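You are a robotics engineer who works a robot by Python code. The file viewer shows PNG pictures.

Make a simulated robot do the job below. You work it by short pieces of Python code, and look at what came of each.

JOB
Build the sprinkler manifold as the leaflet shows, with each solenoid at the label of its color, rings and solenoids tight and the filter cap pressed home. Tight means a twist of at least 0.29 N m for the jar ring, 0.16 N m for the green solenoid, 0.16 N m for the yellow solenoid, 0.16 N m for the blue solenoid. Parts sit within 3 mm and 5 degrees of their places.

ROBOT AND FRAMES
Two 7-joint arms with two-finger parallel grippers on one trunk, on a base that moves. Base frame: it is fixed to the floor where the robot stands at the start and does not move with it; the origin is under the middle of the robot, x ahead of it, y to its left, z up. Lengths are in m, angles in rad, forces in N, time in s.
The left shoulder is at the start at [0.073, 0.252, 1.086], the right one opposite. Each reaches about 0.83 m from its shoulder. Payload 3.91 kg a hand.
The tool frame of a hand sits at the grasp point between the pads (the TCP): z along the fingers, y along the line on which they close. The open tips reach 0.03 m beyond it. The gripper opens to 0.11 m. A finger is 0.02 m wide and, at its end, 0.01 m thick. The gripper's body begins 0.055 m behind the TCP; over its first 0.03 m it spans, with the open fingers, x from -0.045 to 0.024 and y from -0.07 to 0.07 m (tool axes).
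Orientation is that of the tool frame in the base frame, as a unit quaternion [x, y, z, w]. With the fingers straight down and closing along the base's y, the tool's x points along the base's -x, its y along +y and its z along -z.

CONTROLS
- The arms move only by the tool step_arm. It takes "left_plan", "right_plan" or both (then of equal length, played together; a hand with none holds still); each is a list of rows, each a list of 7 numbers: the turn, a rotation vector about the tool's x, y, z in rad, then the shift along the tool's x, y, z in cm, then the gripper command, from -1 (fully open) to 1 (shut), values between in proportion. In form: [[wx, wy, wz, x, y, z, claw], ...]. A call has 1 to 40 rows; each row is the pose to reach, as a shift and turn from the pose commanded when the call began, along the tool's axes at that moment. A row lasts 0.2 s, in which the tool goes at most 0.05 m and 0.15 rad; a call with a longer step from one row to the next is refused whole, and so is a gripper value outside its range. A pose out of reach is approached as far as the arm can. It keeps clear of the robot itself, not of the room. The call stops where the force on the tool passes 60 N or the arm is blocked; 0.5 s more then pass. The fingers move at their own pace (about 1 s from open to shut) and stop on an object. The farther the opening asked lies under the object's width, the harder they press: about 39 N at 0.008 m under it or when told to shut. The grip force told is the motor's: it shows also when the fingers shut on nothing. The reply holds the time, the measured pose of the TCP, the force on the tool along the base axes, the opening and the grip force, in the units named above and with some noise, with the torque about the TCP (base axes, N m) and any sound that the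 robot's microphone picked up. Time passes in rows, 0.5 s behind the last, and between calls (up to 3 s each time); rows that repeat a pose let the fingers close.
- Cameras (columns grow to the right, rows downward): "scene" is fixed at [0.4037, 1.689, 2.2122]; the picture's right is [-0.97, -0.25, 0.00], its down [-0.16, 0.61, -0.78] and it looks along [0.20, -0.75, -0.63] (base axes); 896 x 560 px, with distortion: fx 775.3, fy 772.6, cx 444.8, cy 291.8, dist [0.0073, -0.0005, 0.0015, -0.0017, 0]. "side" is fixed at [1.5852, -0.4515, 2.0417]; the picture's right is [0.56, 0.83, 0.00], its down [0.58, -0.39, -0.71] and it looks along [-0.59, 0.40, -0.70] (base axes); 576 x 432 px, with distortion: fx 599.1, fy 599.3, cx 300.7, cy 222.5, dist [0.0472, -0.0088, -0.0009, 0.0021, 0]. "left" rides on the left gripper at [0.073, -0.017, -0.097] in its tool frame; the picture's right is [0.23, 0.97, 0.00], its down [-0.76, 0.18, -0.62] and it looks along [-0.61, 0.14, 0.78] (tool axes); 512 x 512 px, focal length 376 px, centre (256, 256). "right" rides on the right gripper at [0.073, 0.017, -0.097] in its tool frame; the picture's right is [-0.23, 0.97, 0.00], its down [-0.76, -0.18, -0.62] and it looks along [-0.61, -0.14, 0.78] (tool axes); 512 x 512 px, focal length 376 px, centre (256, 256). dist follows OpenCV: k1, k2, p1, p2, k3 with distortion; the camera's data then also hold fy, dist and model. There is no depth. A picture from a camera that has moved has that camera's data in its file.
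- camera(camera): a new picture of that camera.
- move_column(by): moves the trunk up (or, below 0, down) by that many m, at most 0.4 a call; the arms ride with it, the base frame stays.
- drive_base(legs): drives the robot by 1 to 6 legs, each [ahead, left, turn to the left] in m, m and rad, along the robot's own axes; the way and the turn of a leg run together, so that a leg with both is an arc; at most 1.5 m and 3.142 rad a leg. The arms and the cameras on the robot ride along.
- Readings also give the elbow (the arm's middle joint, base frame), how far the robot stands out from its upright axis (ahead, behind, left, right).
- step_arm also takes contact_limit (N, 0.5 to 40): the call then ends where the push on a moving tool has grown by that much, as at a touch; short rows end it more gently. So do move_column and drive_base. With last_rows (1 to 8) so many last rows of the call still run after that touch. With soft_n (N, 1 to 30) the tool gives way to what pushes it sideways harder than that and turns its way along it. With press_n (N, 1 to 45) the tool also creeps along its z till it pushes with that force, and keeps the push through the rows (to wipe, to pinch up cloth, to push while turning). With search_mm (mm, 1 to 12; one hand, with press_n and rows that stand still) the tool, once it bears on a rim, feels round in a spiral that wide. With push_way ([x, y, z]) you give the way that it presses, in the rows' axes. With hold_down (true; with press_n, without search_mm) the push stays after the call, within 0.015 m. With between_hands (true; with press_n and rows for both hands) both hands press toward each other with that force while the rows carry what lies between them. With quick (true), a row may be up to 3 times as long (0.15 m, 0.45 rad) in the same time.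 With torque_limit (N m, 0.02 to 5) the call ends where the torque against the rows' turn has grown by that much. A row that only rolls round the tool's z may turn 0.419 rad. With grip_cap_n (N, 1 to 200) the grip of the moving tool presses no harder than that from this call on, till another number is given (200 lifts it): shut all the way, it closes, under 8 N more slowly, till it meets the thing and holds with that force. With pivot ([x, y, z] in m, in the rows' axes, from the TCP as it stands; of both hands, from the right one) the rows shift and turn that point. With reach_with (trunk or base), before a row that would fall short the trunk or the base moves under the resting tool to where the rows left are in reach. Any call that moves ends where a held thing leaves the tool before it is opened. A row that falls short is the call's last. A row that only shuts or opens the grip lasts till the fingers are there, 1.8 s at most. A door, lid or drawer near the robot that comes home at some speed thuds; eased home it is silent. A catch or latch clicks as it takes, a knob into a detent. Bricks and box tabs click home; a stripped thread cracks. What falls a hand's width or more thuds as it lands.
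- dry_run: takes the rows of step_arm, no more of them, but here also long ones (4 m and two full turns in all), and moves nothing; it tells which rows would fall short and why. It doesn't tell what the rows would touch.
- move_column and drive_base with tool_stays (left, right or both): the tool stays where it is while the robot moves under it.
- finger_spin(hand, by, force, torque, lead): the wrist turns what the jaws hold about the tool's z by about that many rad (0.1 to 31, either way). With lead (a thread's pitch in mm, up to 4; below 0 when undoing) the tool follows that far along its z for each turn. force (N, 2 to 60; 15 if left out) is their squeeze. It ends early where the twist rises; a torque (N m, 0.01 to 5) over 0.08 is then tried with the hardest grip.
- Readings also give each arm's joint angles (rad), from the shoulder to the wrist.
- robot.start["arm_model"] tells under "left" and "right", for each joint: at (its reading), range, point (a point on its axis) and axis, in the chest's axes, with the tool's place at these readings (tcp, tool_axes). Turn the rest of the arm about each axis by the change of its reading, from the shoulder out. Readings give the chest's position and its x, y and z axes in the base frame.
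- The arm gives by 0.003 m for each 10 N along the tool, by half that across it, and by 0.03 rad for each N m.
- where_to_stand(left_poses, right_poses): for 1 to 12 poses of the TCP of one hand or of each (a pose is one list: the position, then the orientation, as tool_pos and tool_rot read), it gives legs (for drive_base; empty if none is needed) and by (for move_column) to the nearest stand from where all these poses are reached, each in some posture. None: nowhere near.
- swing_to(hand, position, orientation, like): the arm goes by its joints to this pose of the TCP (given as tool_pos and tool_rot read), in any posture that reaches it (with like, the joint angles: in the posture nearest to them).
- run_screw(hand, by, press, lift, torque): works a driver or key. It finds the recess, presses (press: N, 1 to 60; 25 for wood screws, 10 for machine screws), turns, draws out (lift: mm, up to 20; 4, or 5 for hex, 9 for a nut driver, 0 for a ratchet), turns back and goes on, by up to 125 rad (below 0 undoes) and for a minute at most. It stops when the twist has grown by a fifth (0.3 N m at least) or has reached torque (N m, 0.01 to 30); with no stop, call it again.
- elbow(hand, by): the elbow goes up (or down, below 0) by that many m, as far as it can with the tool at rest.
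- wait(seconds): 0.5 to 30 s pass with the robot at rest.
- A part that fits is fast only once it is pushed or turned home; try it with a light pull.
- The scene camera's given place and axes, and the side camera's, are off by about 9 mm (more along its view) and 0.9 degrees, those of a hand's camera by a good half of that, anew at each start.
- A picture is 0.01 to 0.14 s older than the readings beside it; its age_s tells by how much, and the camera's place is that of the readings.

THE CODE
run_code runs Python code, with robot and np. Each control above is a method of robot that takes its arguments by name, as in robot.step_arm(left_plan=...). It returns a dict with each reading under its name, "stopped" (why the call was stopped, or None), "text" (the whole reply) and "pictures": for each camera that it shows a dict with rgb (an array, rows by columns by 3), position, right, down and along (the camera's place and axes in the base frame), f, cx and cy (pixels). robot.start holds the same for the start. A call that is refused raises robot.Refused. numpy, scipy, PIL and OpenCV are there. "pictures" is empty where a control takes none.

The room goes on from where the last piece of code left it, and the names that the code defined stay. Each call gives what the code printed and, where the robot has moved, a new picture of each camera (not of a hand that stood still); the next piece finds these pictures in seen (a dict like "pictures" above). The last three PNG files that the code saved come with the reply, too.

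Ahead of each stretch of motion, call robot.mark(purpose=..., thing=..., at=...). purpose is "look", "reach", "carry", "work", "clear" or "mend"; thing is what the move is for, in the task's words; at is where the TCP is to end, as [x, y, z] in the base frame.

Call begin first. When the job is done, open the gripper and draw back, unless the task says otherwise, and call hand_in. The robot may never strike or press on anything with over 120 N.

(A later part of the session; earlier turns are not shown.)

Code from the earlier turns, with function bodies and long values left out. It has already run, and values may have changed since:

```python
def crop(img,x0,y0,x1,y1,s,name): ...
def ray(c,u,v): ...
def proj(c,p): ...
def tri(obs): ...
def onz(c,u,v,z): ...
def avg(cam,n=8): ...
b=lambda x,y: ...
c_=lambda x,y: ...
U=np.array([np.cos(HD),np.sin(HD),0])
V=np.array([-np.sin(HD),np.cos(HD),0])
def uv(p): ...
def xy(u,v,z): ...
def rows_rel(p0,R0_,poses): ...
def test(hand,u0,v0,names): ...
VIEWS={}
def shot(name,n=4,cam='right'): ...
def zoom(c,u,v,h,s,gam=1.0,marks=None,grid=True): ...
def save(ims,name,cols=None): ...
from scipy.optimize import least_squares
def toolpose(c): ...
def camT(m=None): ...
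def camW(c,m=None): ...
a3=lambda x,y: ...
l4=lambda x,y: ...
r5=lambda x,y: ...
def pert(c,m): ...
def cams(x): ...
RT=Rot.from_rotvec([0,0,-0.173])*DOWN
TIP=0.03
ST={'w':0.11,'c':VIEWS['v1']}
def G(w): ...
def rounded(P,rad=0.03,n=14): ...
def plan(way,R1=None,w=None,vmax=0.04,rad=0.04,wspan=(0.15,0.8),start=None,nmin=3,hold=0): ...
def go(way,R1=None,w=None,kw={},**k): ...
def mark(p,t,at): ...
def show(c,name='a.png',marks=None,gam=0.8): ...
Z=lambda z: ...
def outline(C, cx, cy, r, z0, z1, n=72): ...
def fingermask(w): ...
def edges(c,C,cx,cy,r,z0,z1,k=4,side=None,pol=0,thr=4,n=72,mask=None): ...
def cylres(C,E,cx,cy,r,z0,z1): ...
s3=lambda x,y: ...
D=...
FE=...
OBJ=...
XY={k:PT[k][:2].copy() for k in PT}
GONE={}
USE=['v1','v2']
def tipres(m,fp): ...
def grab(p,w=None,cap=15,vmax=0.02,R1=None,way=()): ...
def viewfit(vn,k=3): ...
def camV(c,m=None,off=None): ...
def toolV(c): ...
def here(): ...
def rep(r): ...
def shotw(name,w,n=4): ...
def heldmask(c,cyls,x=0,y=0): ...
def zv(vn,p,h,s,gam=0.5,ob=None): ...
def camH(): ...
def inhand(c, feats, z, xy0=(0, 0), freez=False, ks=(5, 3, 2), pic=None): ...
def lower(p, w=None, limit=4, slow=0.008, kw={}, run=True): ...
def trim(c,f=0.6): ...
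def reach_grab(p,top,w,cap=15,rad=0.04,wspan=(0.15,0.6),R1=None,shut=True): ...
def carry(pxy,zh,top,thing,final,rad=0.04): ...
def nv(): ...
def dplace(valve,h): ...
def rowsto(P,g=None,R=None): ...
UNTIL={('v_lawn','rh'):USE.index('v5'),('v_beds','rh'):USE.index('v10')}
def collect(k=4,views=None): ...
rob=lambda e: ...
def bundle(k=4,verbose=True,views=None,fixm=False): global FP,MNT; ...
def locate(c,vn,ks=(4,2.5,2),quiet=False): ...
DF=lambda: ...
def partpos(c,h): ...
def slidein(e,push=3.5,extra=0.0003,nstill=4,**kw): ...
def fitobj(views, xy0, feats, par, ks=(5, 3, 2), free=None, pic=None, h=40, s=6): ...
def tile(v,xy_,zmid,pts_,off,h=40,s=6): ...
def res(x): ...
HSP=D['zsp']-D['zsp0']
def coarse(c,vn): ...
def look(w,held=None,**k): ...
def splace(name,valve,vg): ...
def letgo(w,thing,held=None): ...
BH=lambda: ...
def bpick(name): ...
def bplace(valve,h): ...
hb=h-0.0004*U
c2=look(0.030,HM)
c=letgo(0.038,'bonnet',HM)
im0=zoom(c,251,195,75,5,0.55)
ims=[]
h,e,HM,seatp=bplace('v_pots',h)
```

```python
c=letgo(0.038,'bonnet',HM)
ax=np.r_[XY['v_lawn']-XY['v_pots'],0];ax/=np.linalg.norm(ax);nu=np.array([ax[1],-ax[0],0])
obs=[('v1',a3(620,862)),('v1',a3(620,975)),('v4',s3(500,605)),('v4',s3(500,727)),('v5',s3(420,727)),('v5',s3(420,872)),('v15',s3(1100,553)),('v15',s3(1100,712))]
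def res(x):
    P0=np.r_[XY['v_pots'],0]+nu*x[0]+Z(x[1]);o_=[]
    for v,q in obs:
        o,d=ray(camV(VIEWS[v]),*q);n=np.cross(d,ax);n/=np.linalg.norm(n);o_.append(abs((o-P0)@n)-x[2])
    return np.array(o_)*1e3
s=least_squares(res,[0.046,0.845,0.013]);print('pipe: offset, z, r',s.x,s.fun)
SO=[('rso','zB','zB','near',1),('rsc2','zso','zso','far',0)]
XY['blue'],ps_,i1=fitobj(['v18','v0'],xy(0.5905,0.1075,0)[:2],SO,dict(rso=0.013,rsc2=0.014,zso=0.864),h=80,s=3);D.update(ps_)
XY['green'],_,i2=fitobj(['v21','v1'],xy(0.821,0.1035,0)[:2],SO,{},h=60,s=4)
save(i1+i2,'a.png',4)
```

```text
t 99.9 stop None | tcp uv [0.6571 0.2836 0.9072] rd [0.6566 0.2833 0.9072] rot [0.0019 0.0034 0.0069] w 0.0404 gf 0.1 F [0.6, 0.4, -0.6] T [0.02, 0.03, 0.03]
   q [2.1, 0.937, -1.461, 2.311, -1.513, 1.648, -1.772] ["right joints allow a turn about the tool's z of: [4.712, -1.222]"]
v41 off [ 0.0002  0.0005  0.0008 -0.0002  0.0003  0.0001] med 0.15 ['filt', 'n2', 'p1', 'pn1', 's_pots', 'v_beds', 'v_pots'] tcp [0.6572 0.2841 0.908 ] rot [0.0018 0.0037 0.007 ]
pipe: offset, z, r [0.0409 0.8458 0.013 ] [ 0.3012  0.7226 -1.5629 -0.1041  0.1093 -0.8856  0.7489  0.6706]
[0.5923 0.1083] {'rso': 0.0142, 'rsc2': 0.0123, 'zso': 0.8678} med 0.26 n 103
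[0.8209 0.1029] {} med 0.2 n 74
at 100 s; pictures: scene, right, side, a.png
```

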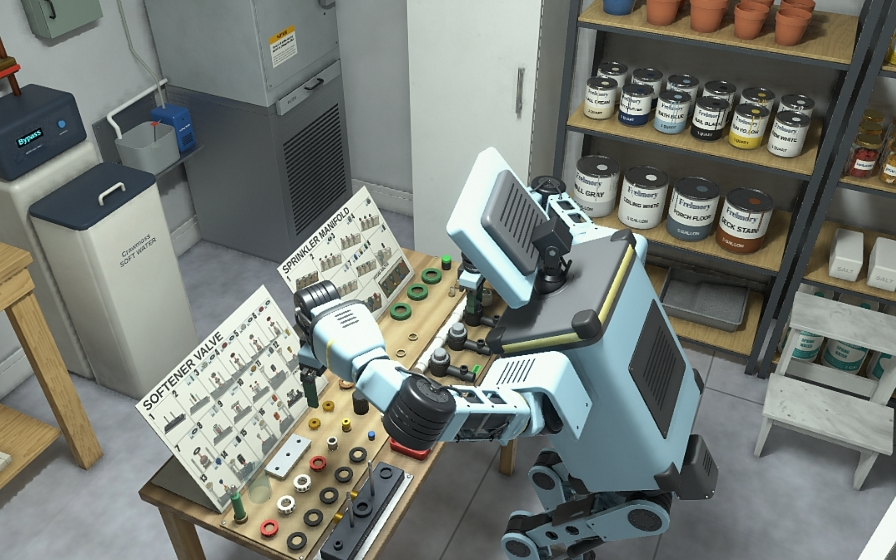

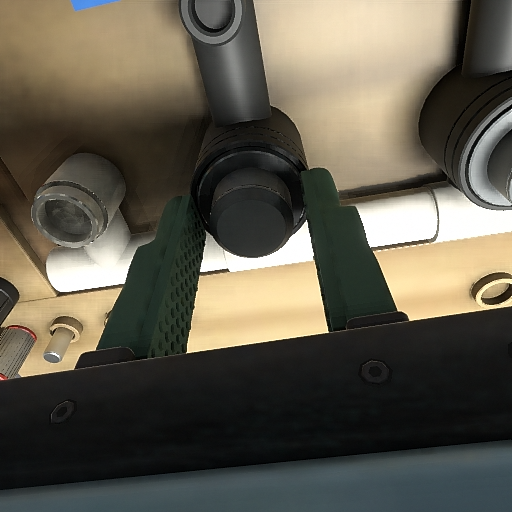

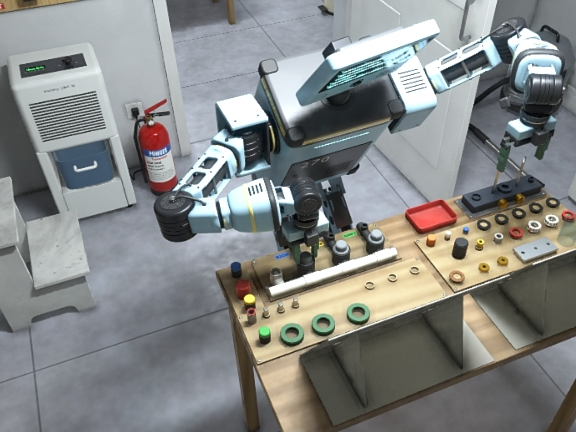

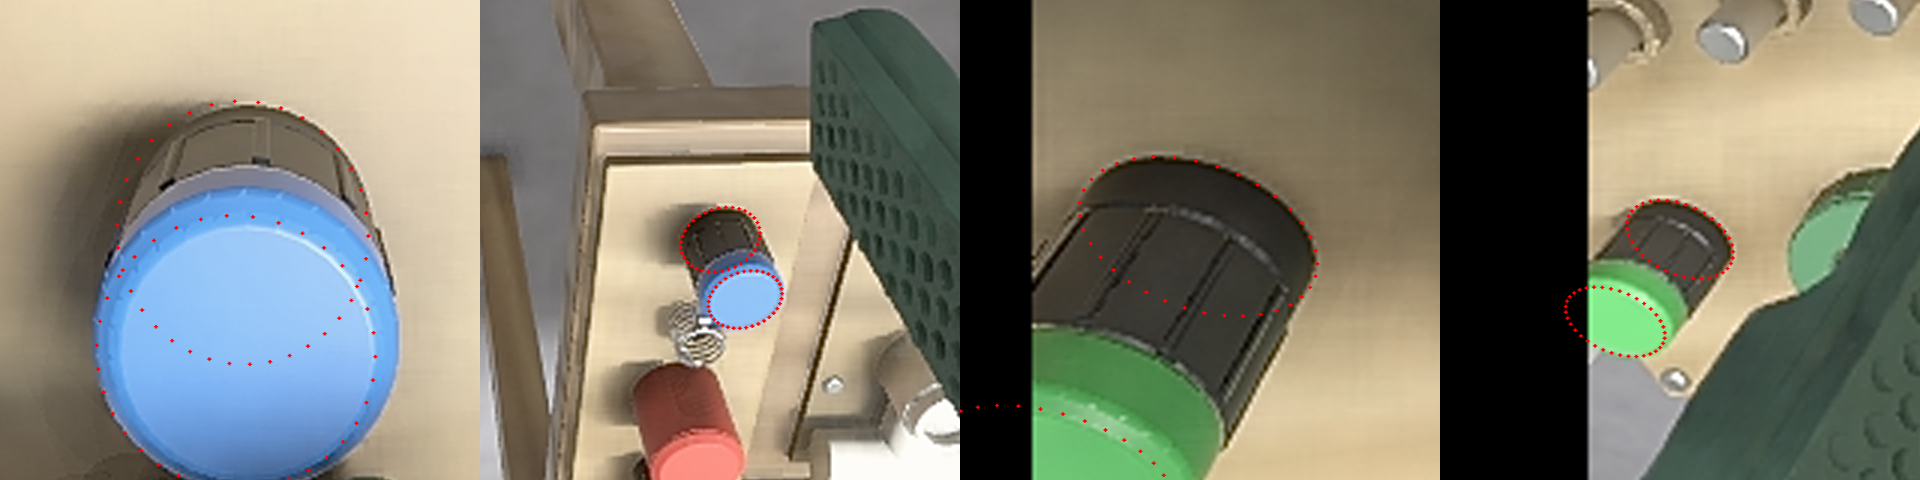

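```python
RH=lambda:[(D['rr'],0,D['zr']-D['zB'],None,0),(D['ri'],D['zr']-D['zB'],D['zr']-D['zB'],None,0)]
def rpick(name,w=0.068,top=0.94):
    p=np.r_[XY[name],0.8362+TIP];mark('reach','jar ring',p)
    r=reach_grab(p,top,w,cap=20,wspan=(0.2,0.65))
    GONE[name]=len(USE)
    c=look(0.057,[(0.031,0.017,0.038)]);d=np.r_[XY[name],D['zB']]-toolV(c)[0];print('expected',uv(d))
    h=inhand(c,RH(),d[2],xy0=(d-V*(d@V))[:2],ks=(4,2.5,2),pic='b.png');inhand(c,RH(),d[2],xy0=h[:2],ks=(2,),freez=True);return h
FE['sol']=SO[:1];OBJ['green']='sol'
h=rpick('ring1')
```

```text
t 103.9 stop None | tcp uv [0.8399 0.1666 0.8653] rd [0.8396 0.1665 0.8648] rot [0.0016 0.0012 0.0059] w 0.0577 gf 18.1 F [0.2, 0.2, 0.8] T [-0.01, 0.02, 0.01]
   q [2.007, 0.894, -1.48, 1.56, -1.637, 1.576, -2.482] ["right joints allow a turn about the tool's z of: [5.411, -0.524]"]
v42 off [-0.0004  0.0021  0.0009  0.0002  0.0002  0.0009] med 0.26 ['green', 'ring2'] tcp [0.8391 0.1687 0.8661] rot [0.0018 0.0015 0.0068]
expected [-0.0006 -0.0016 -0.0346]
in hand uvz [-0.0006  0.0003 -0.0346] n [63, 73] med 0.28
in hand uvz [-0.0005  0.0003 -0.0346] n [63, 73] med 0.32
at 104 s; pictures: scene, right, side, b.png
```

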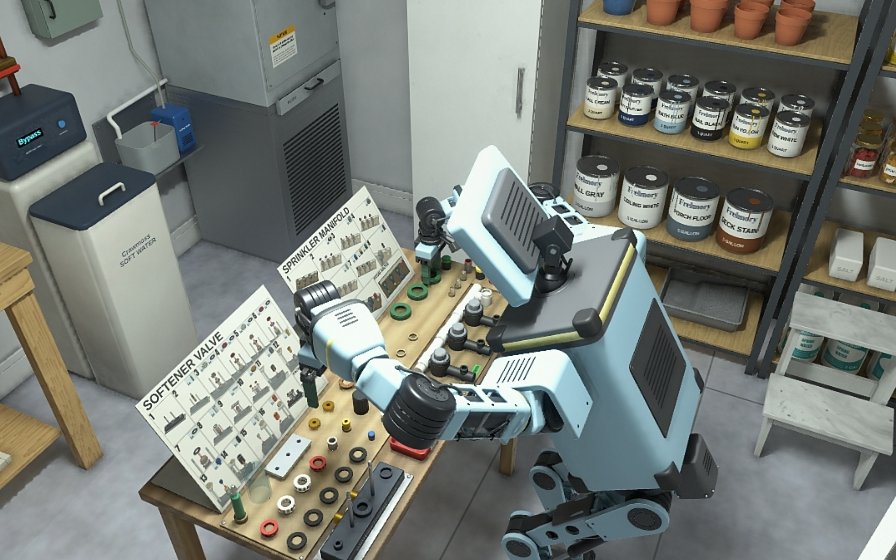

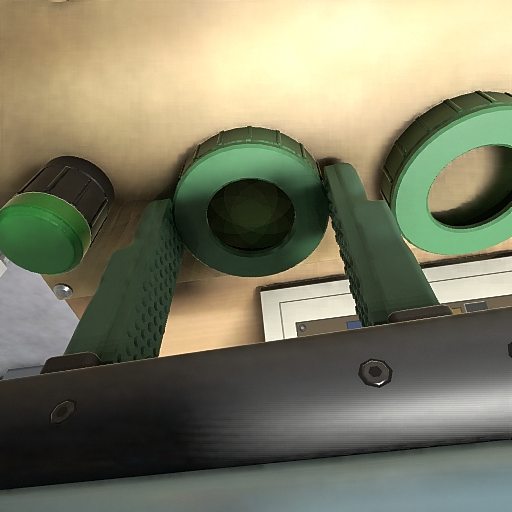

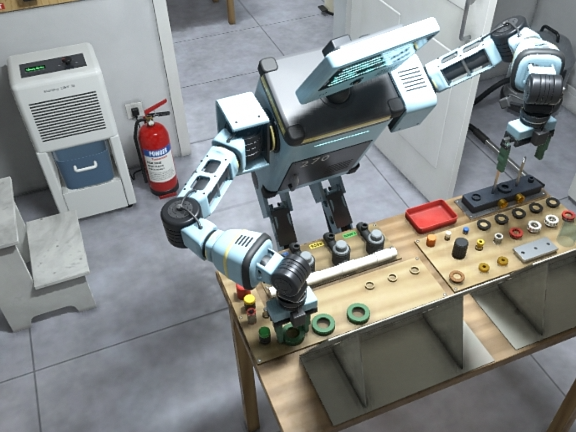

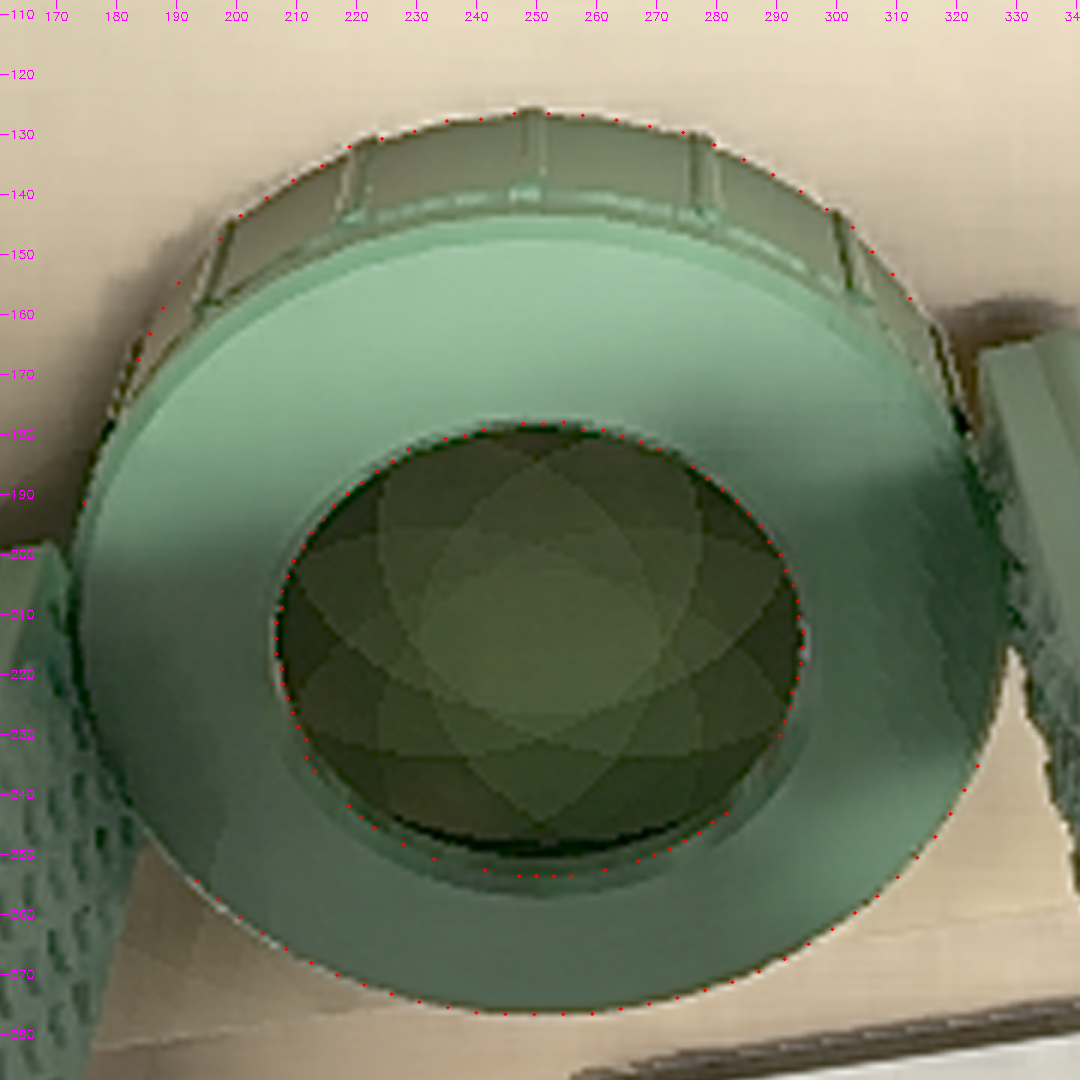

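```python
def lower2(p,zslow,step=0.0015,limit=4,R1=None):
    p0,R0_=here();H=p0[2]-p[2];H1=p0[2]-zslow;zs=[];z=0;st=0.002
    while z<H-1e-6:
        st=min(st+0.002,0.005,max(step,(H1-z)*0.5));z=min(H,z+st);zs.append(z)
    R1=RT if R1 is None else R1
    rv=(R0_.inv()*R1).as_rotvec();rows=[]
    for z in zs:
        f=np.clip(z/max(H1*0.5,0.002),0,1);f=f*f*(3-2*f)
        rows.append([float(x) for x in np.r_[rv*f,R0_.inv().apply(np.r_[(p-p0)[:2]*f,-z])*100,G(ST['w'])]])
    r=robot.step_arm(right_plan=rows+[rows[-1]]*2,contact_limit=limit);ST['Rc']=R1;rep(r);return r
def rplace(valve,h,zend=0.862,zslow=0.876):
    seatp=np.r_[XY[valve],zend];pf=seatp-h
    carry(pf[:2],0.893-h[2],0.95,'jar ring',pf)
    HM=[(0.030,-h[2]-0.016,-h[2])]
    c=look(0.0577,HM);e=partpos(c,h)-seatp;print('part - seat',uv(e));assert np.linalg.norm(e[:2])<0.004
    r=lower2(toolV(c)[0]-e,zslow-h[2])
    c2=look(0.0577,HM);e=partpos(c2,h)-seatp;print('part - seat',uv(e),'bottom z',e[2]+zend)
    inhand(c2,RH(),h[2],xy0=h[:2],ks=(2.5,2))
    save([zoom(c,251,190,95,4,0.55),zoom(c2,251,190,95,4,0.55)],'a.png');return e,HM,seatp
e,HM,seatp=rplace('v_pots',h)
```

```text
t 106.7 stop None | tcp uv [0.6574 0.2829 0.9277] rd [0.6568 0.2819 0.9279] rot [0.0023 0.0018 0.0052] w 0.0577 gf 18.1 F [0.6, -0.9, -0.2] T [0.04, 0.02, 0.01]
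   q [2.096, 0.934, -1.421, 2.304, -1.484, 1.679, -1.772] ["right joints allow a turn about the tool's z of: [4.712, -1.222]"]
v43 off [-0.0005  0.0006  0.0001 -0.0002 -0.0006  0.0009] med 0.17 ['filt', 'n2', 'p1', 'p3', 'pn1', 'pn3', 's_pots', 'v_beds', 'v_pots'] tcp [0.6569 0.2835 0.9279] rot [0.0021 0.0012 0.0061]
part - seat [-0.0009 -0.0004  0.0313]
t 108.9 stop stopped in row 8 (right hand): the force on the tool changed by as much as was asked; the commanded pose now lies on the row's line, as far along as the tool got | tcp uv [0.6588 0.2822 0.9083] rd [0.6587 0.2824 0.9084] rot [0.0014 0.0026 0.0067] w 0.0577 gf 18.8 F [0.5, 0.0, -0.8] T [0.01, -0.01, 0.02]
   q [2.054, 0.941, -1.442, 2.306, -1.539, 1.653, -1.782] ["right joints allow a turn about the tool's z of: [4.712, -1.222]", "stopped in row 8 (right hand): the force on the tool changed by as much as was asked; the commanded pose now lies on the row's line, as far along as the tool got"]
v44 off [ 0.0001  0.0002  0.0009  0.0008 -0.0011 -0.0004] med 0.16 ['filt', 'n2', 'p1', 'pn1', 'pn3', 's_pots', 'v_beds', 'v_pots'] tcp [0.6589 0.2825 0.9092] rot [0.0022 0.0015 0.0063]
part - seat [ 0.0011 -0.0015  0.0126] bottom z 0.8746275118373333
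in hand uvz [-0.0005  0.0004 -0.0346] n [62, 71] med 0.38
at 109 s; pictures: scene, right, side, a.png
```

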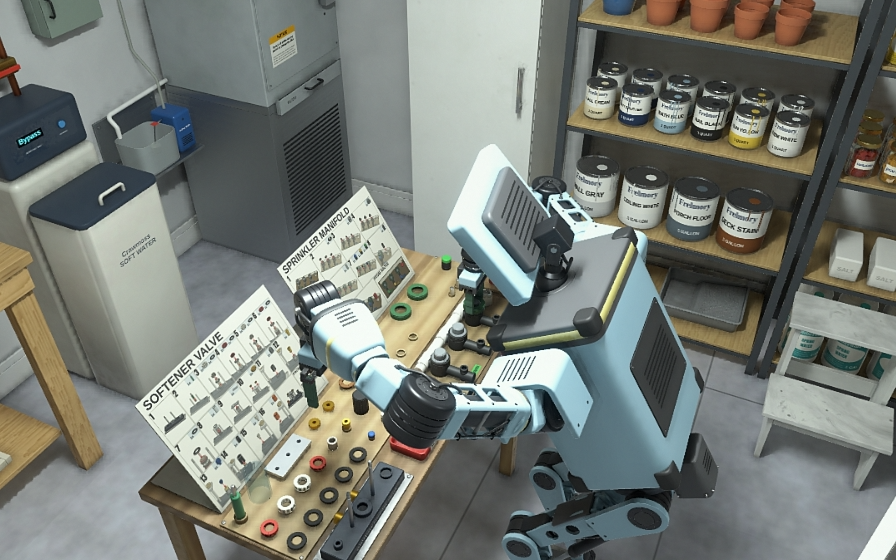

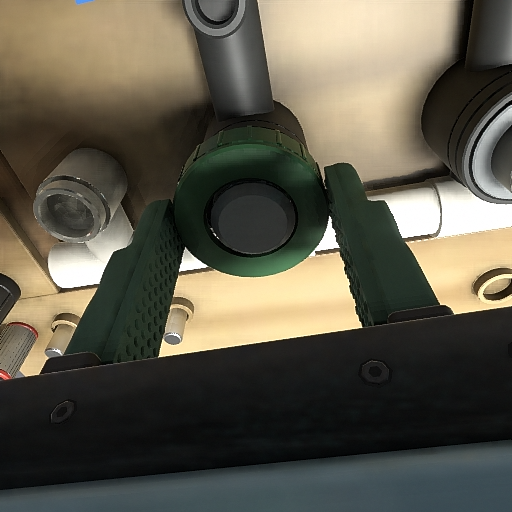

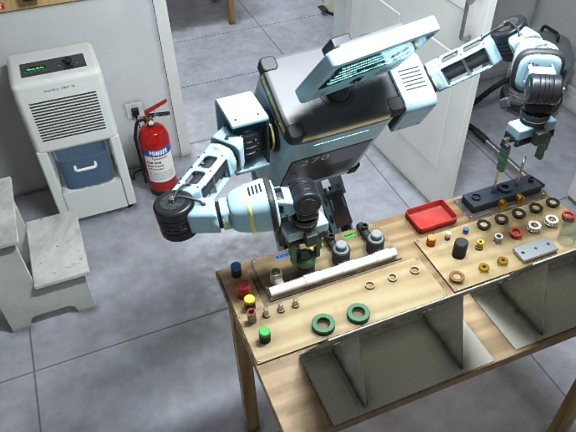

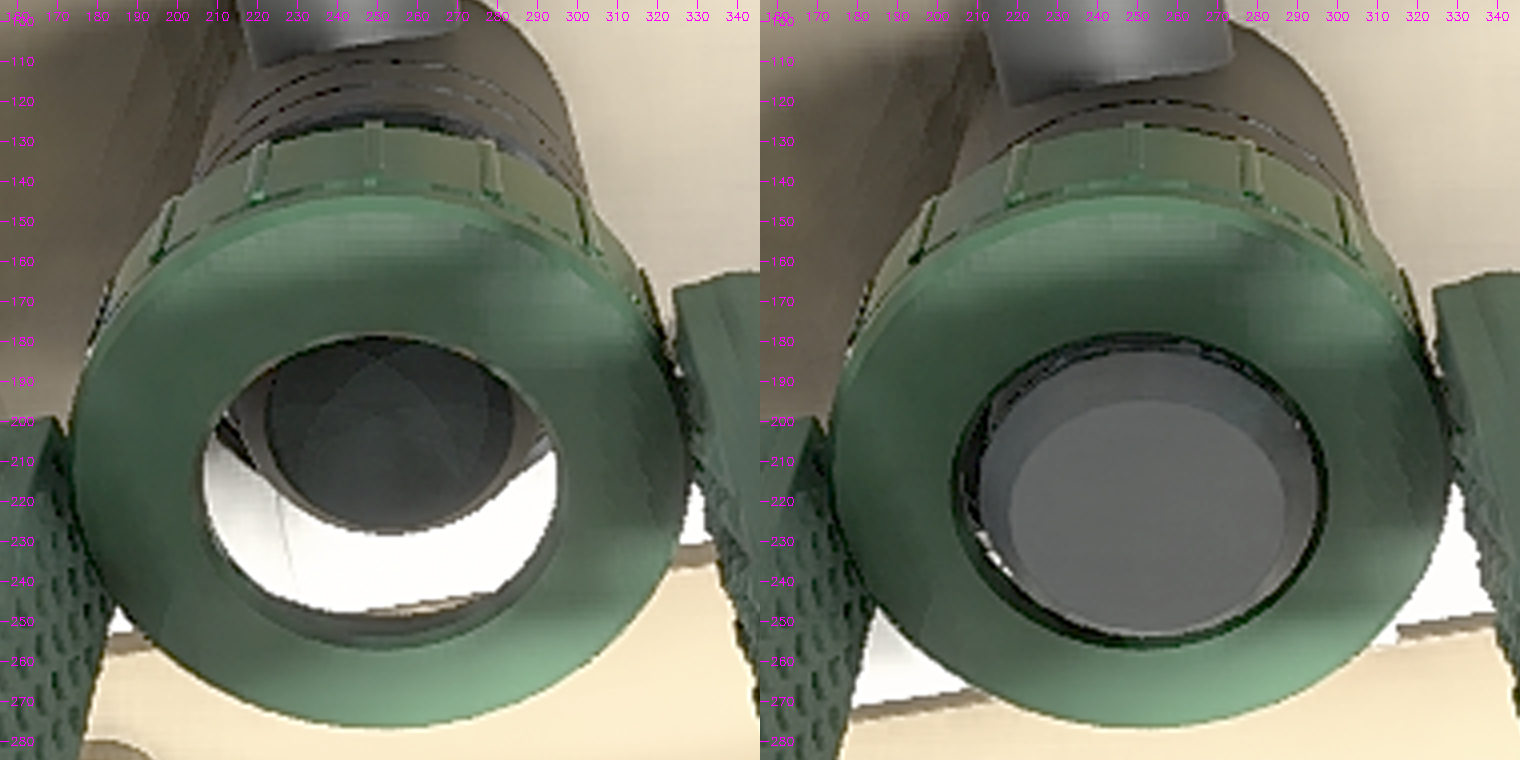

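```python
r=slidein(e,push=3,extra=0.0001,nstill=6)
c2=look(0.0577,HM);e=partpos(c2,h)-seatp;print('part - seat',uv(e),'bottom z',e[2]+seatp[2])
inhand(c2,RH(),h[2],xy0=h[:2],ks=(2.5,2))
save([zoom(c2,251,190,95,5,0.55)],'a.png')
```

```text
t 111.0 stop None | tcp uv [0.658  0.2835 0.9038] rd [0.6572 0.2824 0.9045] rot [ 0.0009 -0.0019  0.0048] w 0.0577 gf 19.1 F [-0.1, -0.5, 2.6] T [-0.03, -0.04, 0.08]
   q [2.044, 0.937, -1.447, 2.311, -1.555, 1.648, -1.775] ["right joints allow a turn about the tool's z of: [4.712, -1.222]"]
v45 off [-0.0004  0.0006  0.0003  0.0005  0.0009  0.0014] med 0.18 ['filt', 'n2', 'pn1', 'pn3', 's_pots', 'v_beds', 'v_pots'] tcp [0.6575 0.2841 0.904 ] rot [ 0.0014 -0.0009  0.0062]
part - seat [-0.0003  0.0001  0.0075] bottom z 0.8694539793417129
in hand uvz [-0.0004  0.0003 -0.0346] n [66, 37] med 0.27
at 111 s; pictures: scene, right, side, a.png
```

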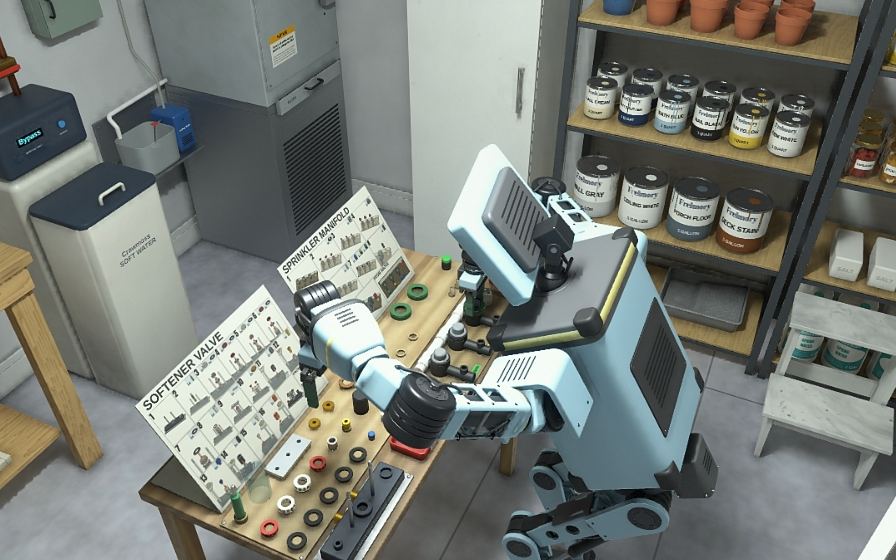

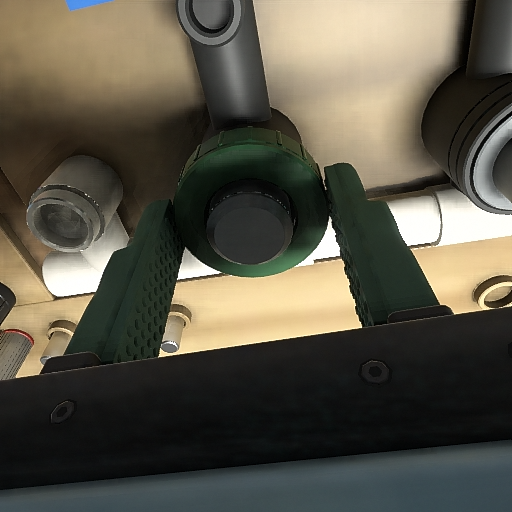

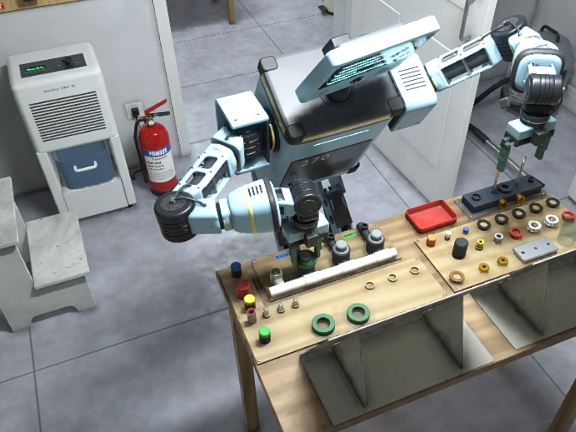

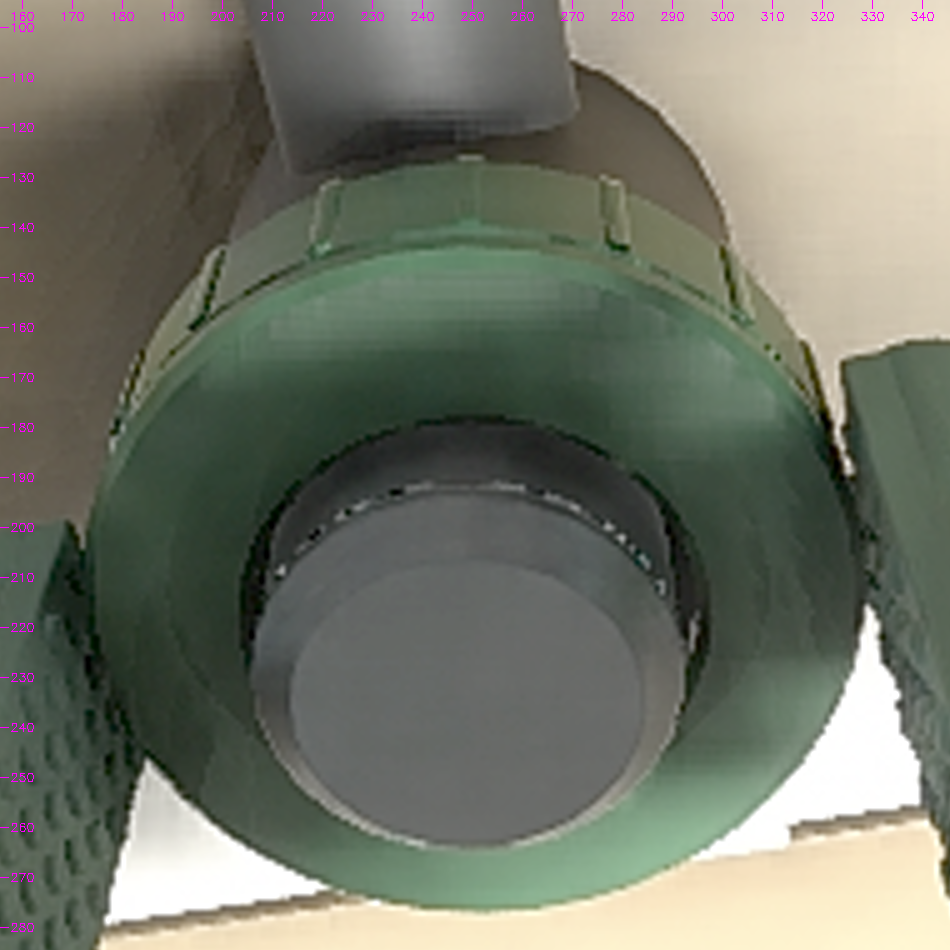

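```python
p0,_=here();mark('work','jar ring',p0-Z(0.004))
r=robot.finger_spin(hand='right',by=12.0,force=15,torque=0.38,lead=3)
print(r['text'])
```

```text
t: 148.2
left_tool_pos: [0.8879, 0.698, 1.1028]
left_tool_rot: [0.087, 0.996, 0.0, 0.0]
left_ft_force: [0.4, -0.1, 0.8]
left_mean force: [-0.12, 0.14, 0.15]
left_torque: [0.01, 0.01, 0.02]
left_grip_width: 0.1097
left_gripper_force: 0.1
left_joint angles: [0.007, 2.248, 0.782, 1.691, 2.15, -1.614, 0.56]
left_elbow: [0.6458, 0.8853, 1.2637]
right_tool_pos: [0.699, 0.1563, 0.9]
right_tool_rot: [0.981, 0.194, -0.001, -0.005]
right_ft_force: [0.2, 0.9, -1.1]
right_mean force: [-0.04, -0.13, 0.11]
right_torque: [-0.01, -0.02, 0.0]
right_grip_width: 0.0728
right_gripper_force: 0.0
right_joint angles: [1.604, 0.834, -0.955, 2.307, -1.676, 1.946, 0.784]
right_elbow: [0.5597, -0.0963, 0.9776]
trunk travel left (down, up): [-0.345, 0.17]
robot x, y, heading: [0.3547, 0.4287, -0.173]
stands out: [0.531, 0.308, 0.578, 0.558]
chest position: [0.4115, 0.4184, 1.0913]
chest axes: [[0.8435, -0.1466, -0.5167], [0.1712, 0.9852, 0.0], [0.5091, -0.0885, 0.8561]]
fingers rolled: 12.008
strokes: 5
at 148 s; pictures: scene, right, side
```

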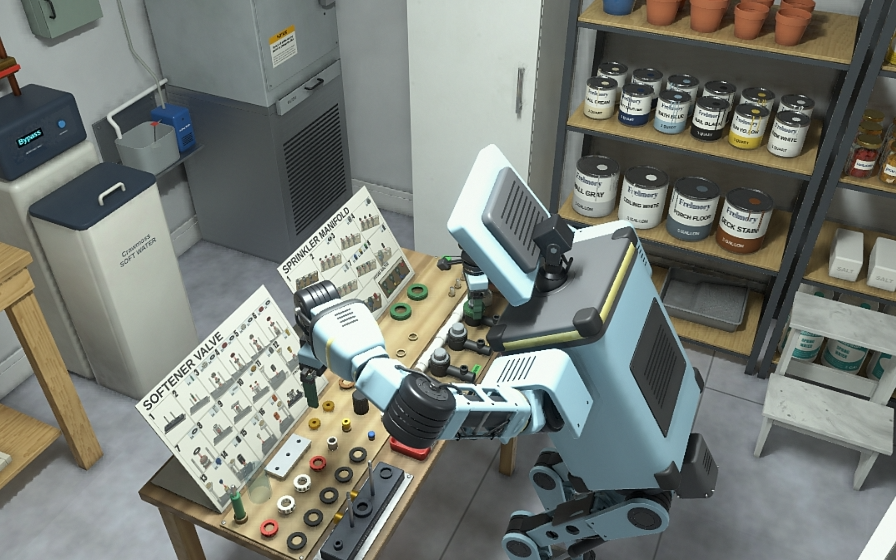

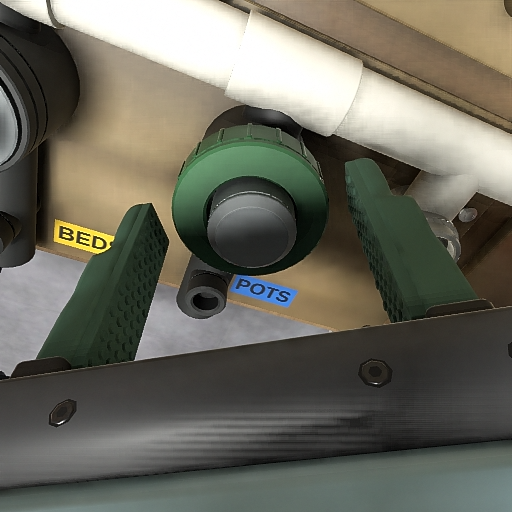

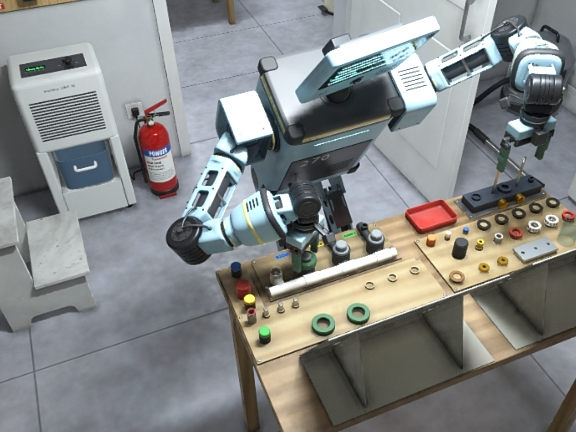

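```python
ST['w']=0.0728;ST['Rc']=None
UNTIL[('v_pots','rv')]=UNTIL[('v_pots','rvi')]=USE.index('v43')
vn=nv();c=shotw(vn,0.0728);heldmask(c,[(0.030,0.017,0.038)]);USE.append(vn)
FE['boss2']=[('rbo','zbo','zbo',None,-1)]
coarse(c,vn);print(c.get('off'));c['ob']=locate(c,vn,ks=(3,2.5,2));c['name']=vn
print(uv(np.array(r['right_tool_pos'])),uv(toolpose(c)[0]))
c['mask']=fingermask(0.0728)
RF=[('rr','zq0','zq1',None,0)]
def ringz(c,valve,z0=0.864):
    C=camV(c);x=np.r_[XY[valve],z0];H=D['zr']-D['zB']
    for k in(6,3,2):
        E=edges(c,C,x[0],x[1],D['rr'],x[2],x[2]+H,k=k,n=90,thr=3,mask=fingermask(c['w']))
        s=least_squares(lambda y:np.r_[rob(cylres(C,E,y[0],y[1],D['rr'],y[2],y[2]+H)),(y[:2]-XY[valve])/0.0002],x,x_scale=0.001);x=s.x
    print('ring at',uv(x),'off centre',uv(np.r_[x[:2]-XY[valve],0]),np.median(np.abs(s.fun)));return x
x=ringz(c,'v_pots')
show(c,'a.png',[o[3] for o in c['ob']]+[outline(camV(c),x[0],x[1],D['rr'],x[2],x[2]+D['zr']-D['zB'])[0],outline(camV(c),*XY['v_pots'],D['rb'],0.8713+D['zb']-D['zB'],0.8713+D['zb']-D['zB'])[0]],gam=0.6)
```

```text
[-0.002   0.0005  0.0007  0.      0.      0.    ]
v46 off [-0.0016  0.0006  0.0001  0.0004  0.0002  0.0003] med 0.31 ['s_pots', 'v_beds', 'v_pots'] tcp [0.6569 0.2838 0.9001] rot [ 0.0022  0.014  -2.5763]
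[0.6583 0.2822 0.9   ] [0.6586 0.2835 0.9   ]
ring at [0.6575 0.2844 0.8647] off centre [0.0003 0.     0.    ] 0.3529747009041522
at 148 s; pictures: a.png
```

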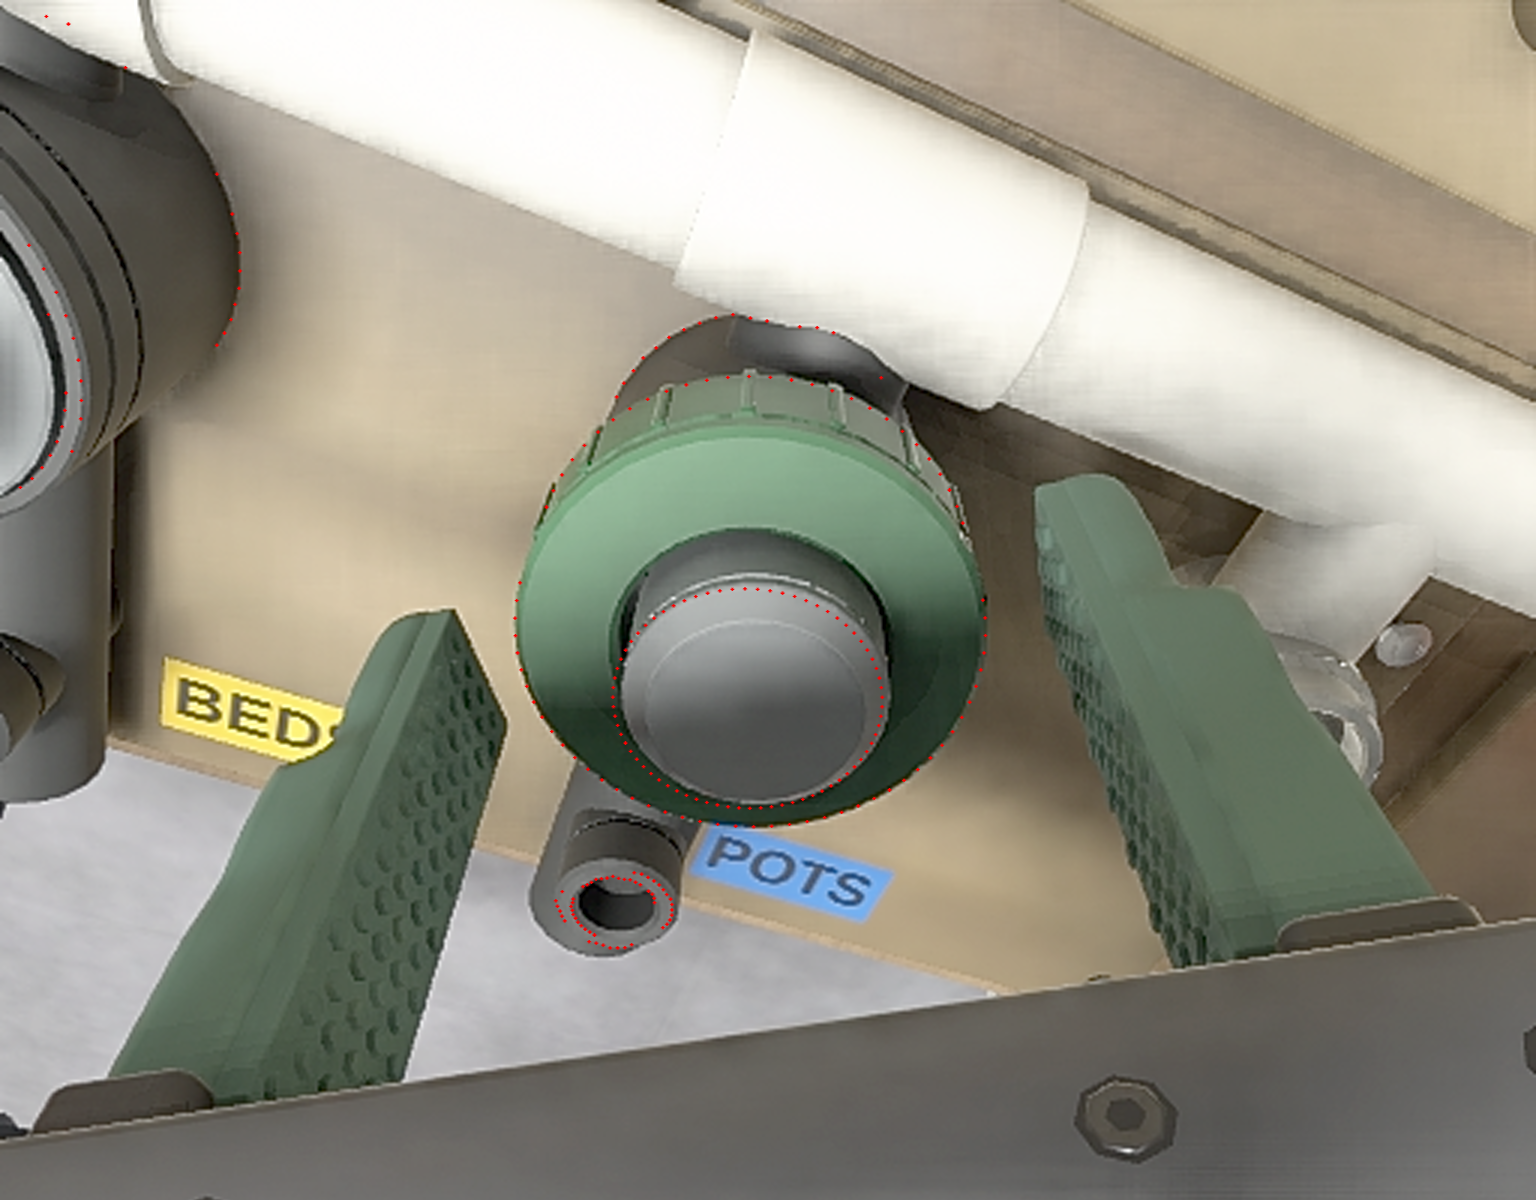

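```python
r=robot.finger_spin(hand='right',by=8.0,force=15,torque=0.38,lead=2.5)
rep(r);print(r['right_elbow'])
```

```text
t 183.3 stop the twist at the wrist rose to the torque asked for | tcp uv [0.6591 0.2831 0.8974] rd [0.6578 0.2831 0.8979] rot [ 0.0078  0.0181 -2.7824] w 0.0728 gf 0.0 F [-0.1, -0.8, -0.2] T [0.01, 0.01, 0.01]
   q [1.541, 0.81, -0.888, 2.309, -1.705, 1.99, 0.979] ['fingers rolled: 7.435', 'strokes: 5', 'stopped: the twist at the wrist rose to the torque asked for']
[0.5614, -0.0897, 0.9634]
at 183 s; pictures: scene, right, side
```

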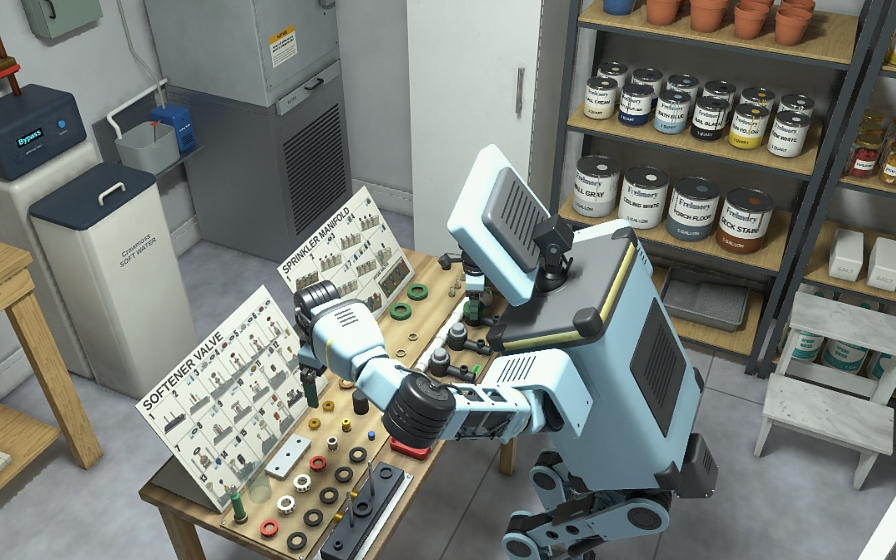

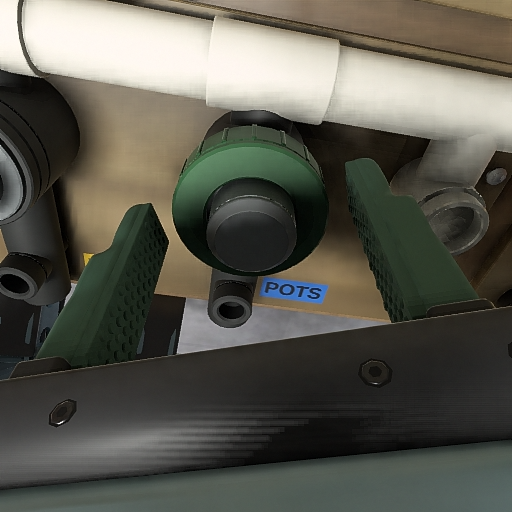

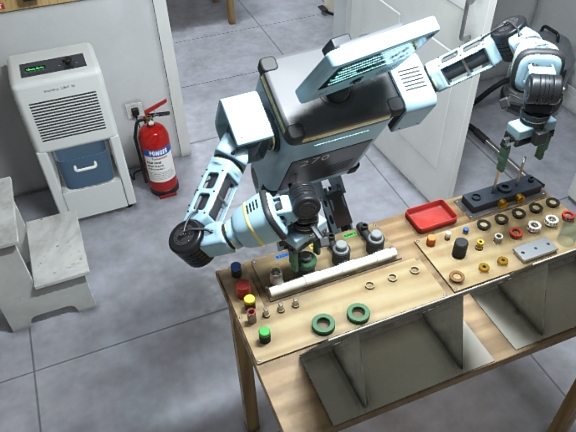

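```python
c=look(0.0728,[(0.030,0.017,0.038)]);x=ringz(c,'v_pots',0.862)
for v in('v46',c['name']): inhand(VIEWS[v],RH()[:1],-0.0352,ks=(4,2.5,2),freez=True)
ST['Rc']=None
p0,R0_=here();p=np.r_[XY['ring2'],0.8362+TIP]
rows,_=plan([np.r_[p0[:2],0.95],np.r_[p[:2],0.95],p],rad=0.04);print(len(rows),robot.dry_run(right_plan=rows)['text'])
print((R0_.inv()*RT).as_rotvec())
save([zoom(c,251,190,95,5,0.55)],'a.png')
```

```text
v47 off [-0.0019  0.0014  0.0003 -0.0004  0.0002 -0.    ] med 0.28 ['filt', 's_beds', 's_pots', 'v_beds', 'v_pots'] tcp [0.6569 0.284  0.8977] rot [ 0.0075  0.0176 -2.7825]
ring at [0.6575 0.2844 0.8625] off centre [0.0003 0.     0.    ] 0.22982906857472768
in hand uvz [-0.0012  0.0004 -0.0349] n [82] med 0.18
in hand uvz [-0.0008  0.0004 -0.0348] n [83] med 0.22
32 every row is in reach
[ 0.0043 -0.0186 -2.7825]
at 183 s; pictures: scene, side, a.png
```

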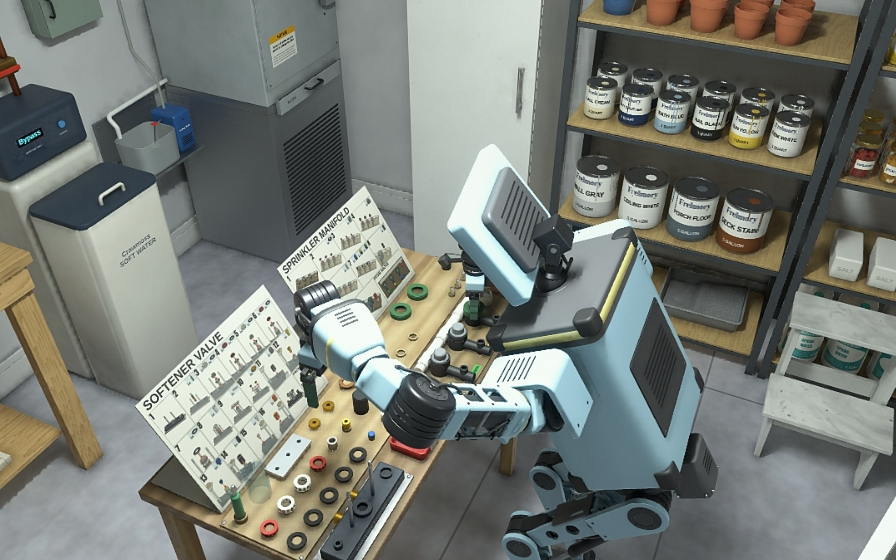

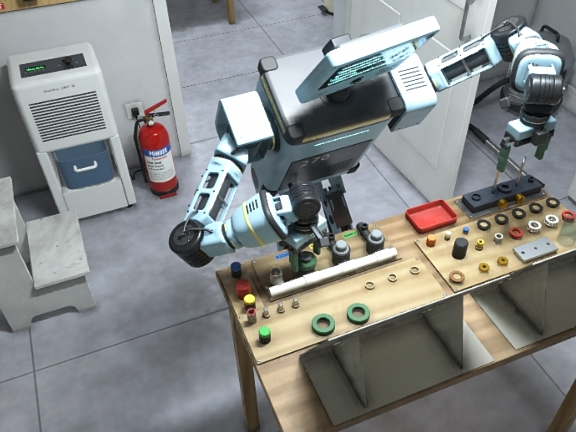

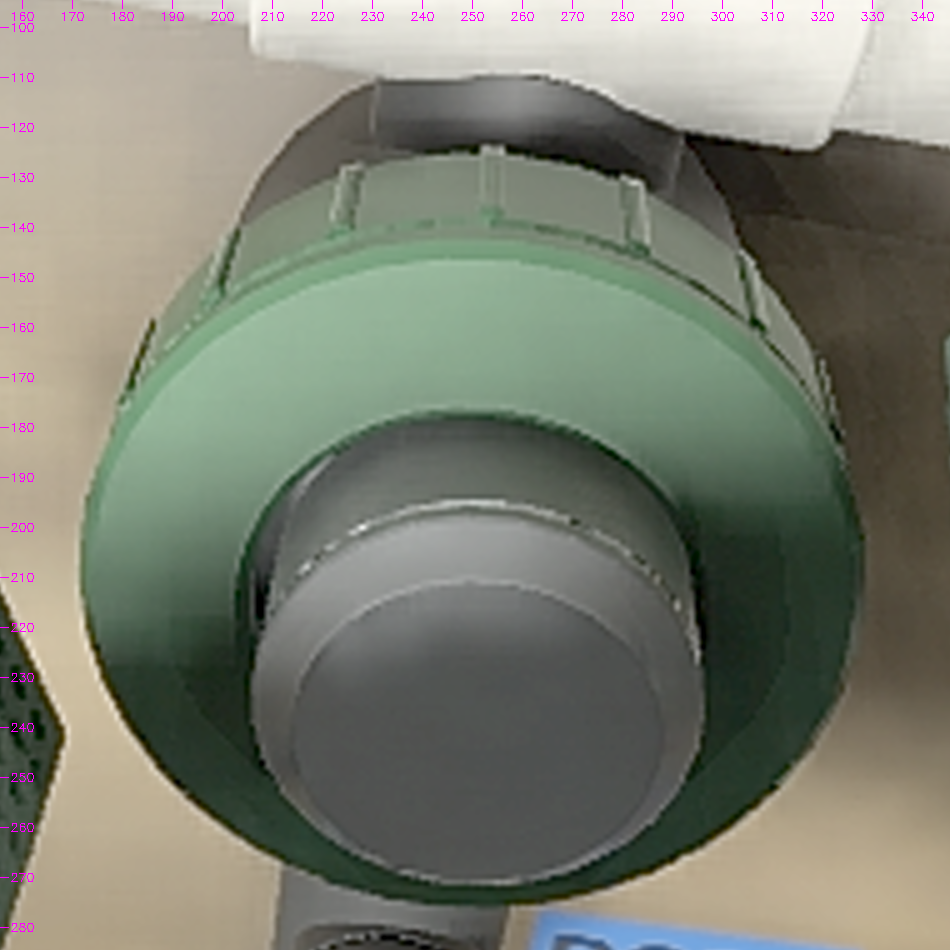

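```python
def ease(x,a=0.15):
    x=np.clip(x,0,1);v=1/(1-a)
    return v*x*x/(2*a) if x<a else 1-v*(1-x)**2/(2*a) if x>1-a else v*(x-a/2)
def plan(way,R1=None,w=None,vmax=0.04,rad=0.04,wspan=(0.15,0.8),start=None,nmin=3,hold=0,rspan=(0,0.75)):
    p0,R0_=start or here();R1=RT if R1 is None else R1
    P=rounded([p0]+list(way),rad);s=np.r_[0,np.cumsum(np.linalg.norm(np.diff(P,axis=0),axis=1))]
    rv=(R0_.inv()*R1).as_rotvec()
    if ST.get('unwind') and rv[2]>0.6: rv=rv*(1-2*np.pi/np.linalg.norm(rv))
    n=int(max(nmin,np.ceil(s[-1]*1.57/vmax),np.ceil(np.linalg.norm(rv)/0.85/0.147/(rspan[1]-rspan[0]))))
    w0=ST['w'];w=w0 if w is None else w;rows=[]
    for i in range(1,n+1):
        f=0.5-0.5*np.cos(np.pi*i/n);p=np.array([np.interp(f*s[-1],s,P[:,k]) for k in range(3)])
        g=np.clip((i/n-wspan[0])/(wspan[1]-wspan[0]),0,1);fr=ease((i/n-rspan[0])/(rspan[1]-rspan[0]))
        rows.append([float(x) for x in np.r_[rv*fr,R0_.inv().apply(p-p0)*100,G(w0+(w-w0)*g)]])
    return rows+[rows[-1]]*hold,w
mark('clear','jar ring',here()[0])
r=robot.elbow(hand='right',by=0.14);rep(r);print(r['right_elbow'])
c=look(0.0728,[(0.030,0.017,0.038)])
ST['Rc']=None;ST['unwind']=True
p0,R0_=here();p=np.r_[XY['ring2'],0.8362+TIP]
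rows,_=plan([np.r_[p0[:2],0.945],np.r_[p[:2],0.945],p],rad=0.04)
for q in rows[::3]+rows[-1:]: print(uv(p0+R0_.apply(np.array(q[3:6])/100)),round(q[2],2))
```

```text
t 185.1 stop None | tcp uv [0.6589 0.2831 0.8974] rd [0.6577 0.2831 0.8978] rot [ 0.0069  0.0185 -2.7825] w 0.0728 gf 0.1 F [0.6, 0.5, 0.2] T [-0.01, 0.01, 0.03]
   q [2.22, 0.948, -1.656, 2.309, -1.522, 1.515, 1.002] []
[0.5578, -0.122, 1.0964]
v48 off [-0.002   0.0014  0.0002 -0.0007  0.0002 -0.0003] med 0.28 ['filt', 's_beds', 's_pots', 'v_beds', 'v_pots'] tcp [0.6567 0.284  0.8976] rot [ 0.0065  0.0176 -2.7828]
[0.6567 0.284  0.8984] -0.02
[0.6567 0.284  0.91  ] -0.34
[0.6631 0.2828 0.9331] -0.77
[0.6941 0.277  0.9449] -1.21
[0.7353 0.2692 0.945 ] -1.65
[0.7794 0.2609 0.945 ] -2.08
[0.8217 0.2529 0.9422] -2.52
[0.8424 0.249  0.9136] -2.78
[0.843  0.2489 0.8854] -2.78
[0.843  0.2489 0.8693] -2.78
[0.843  0.2489 0.8662] -2.78
at 185 s; pictures: scene, side
```

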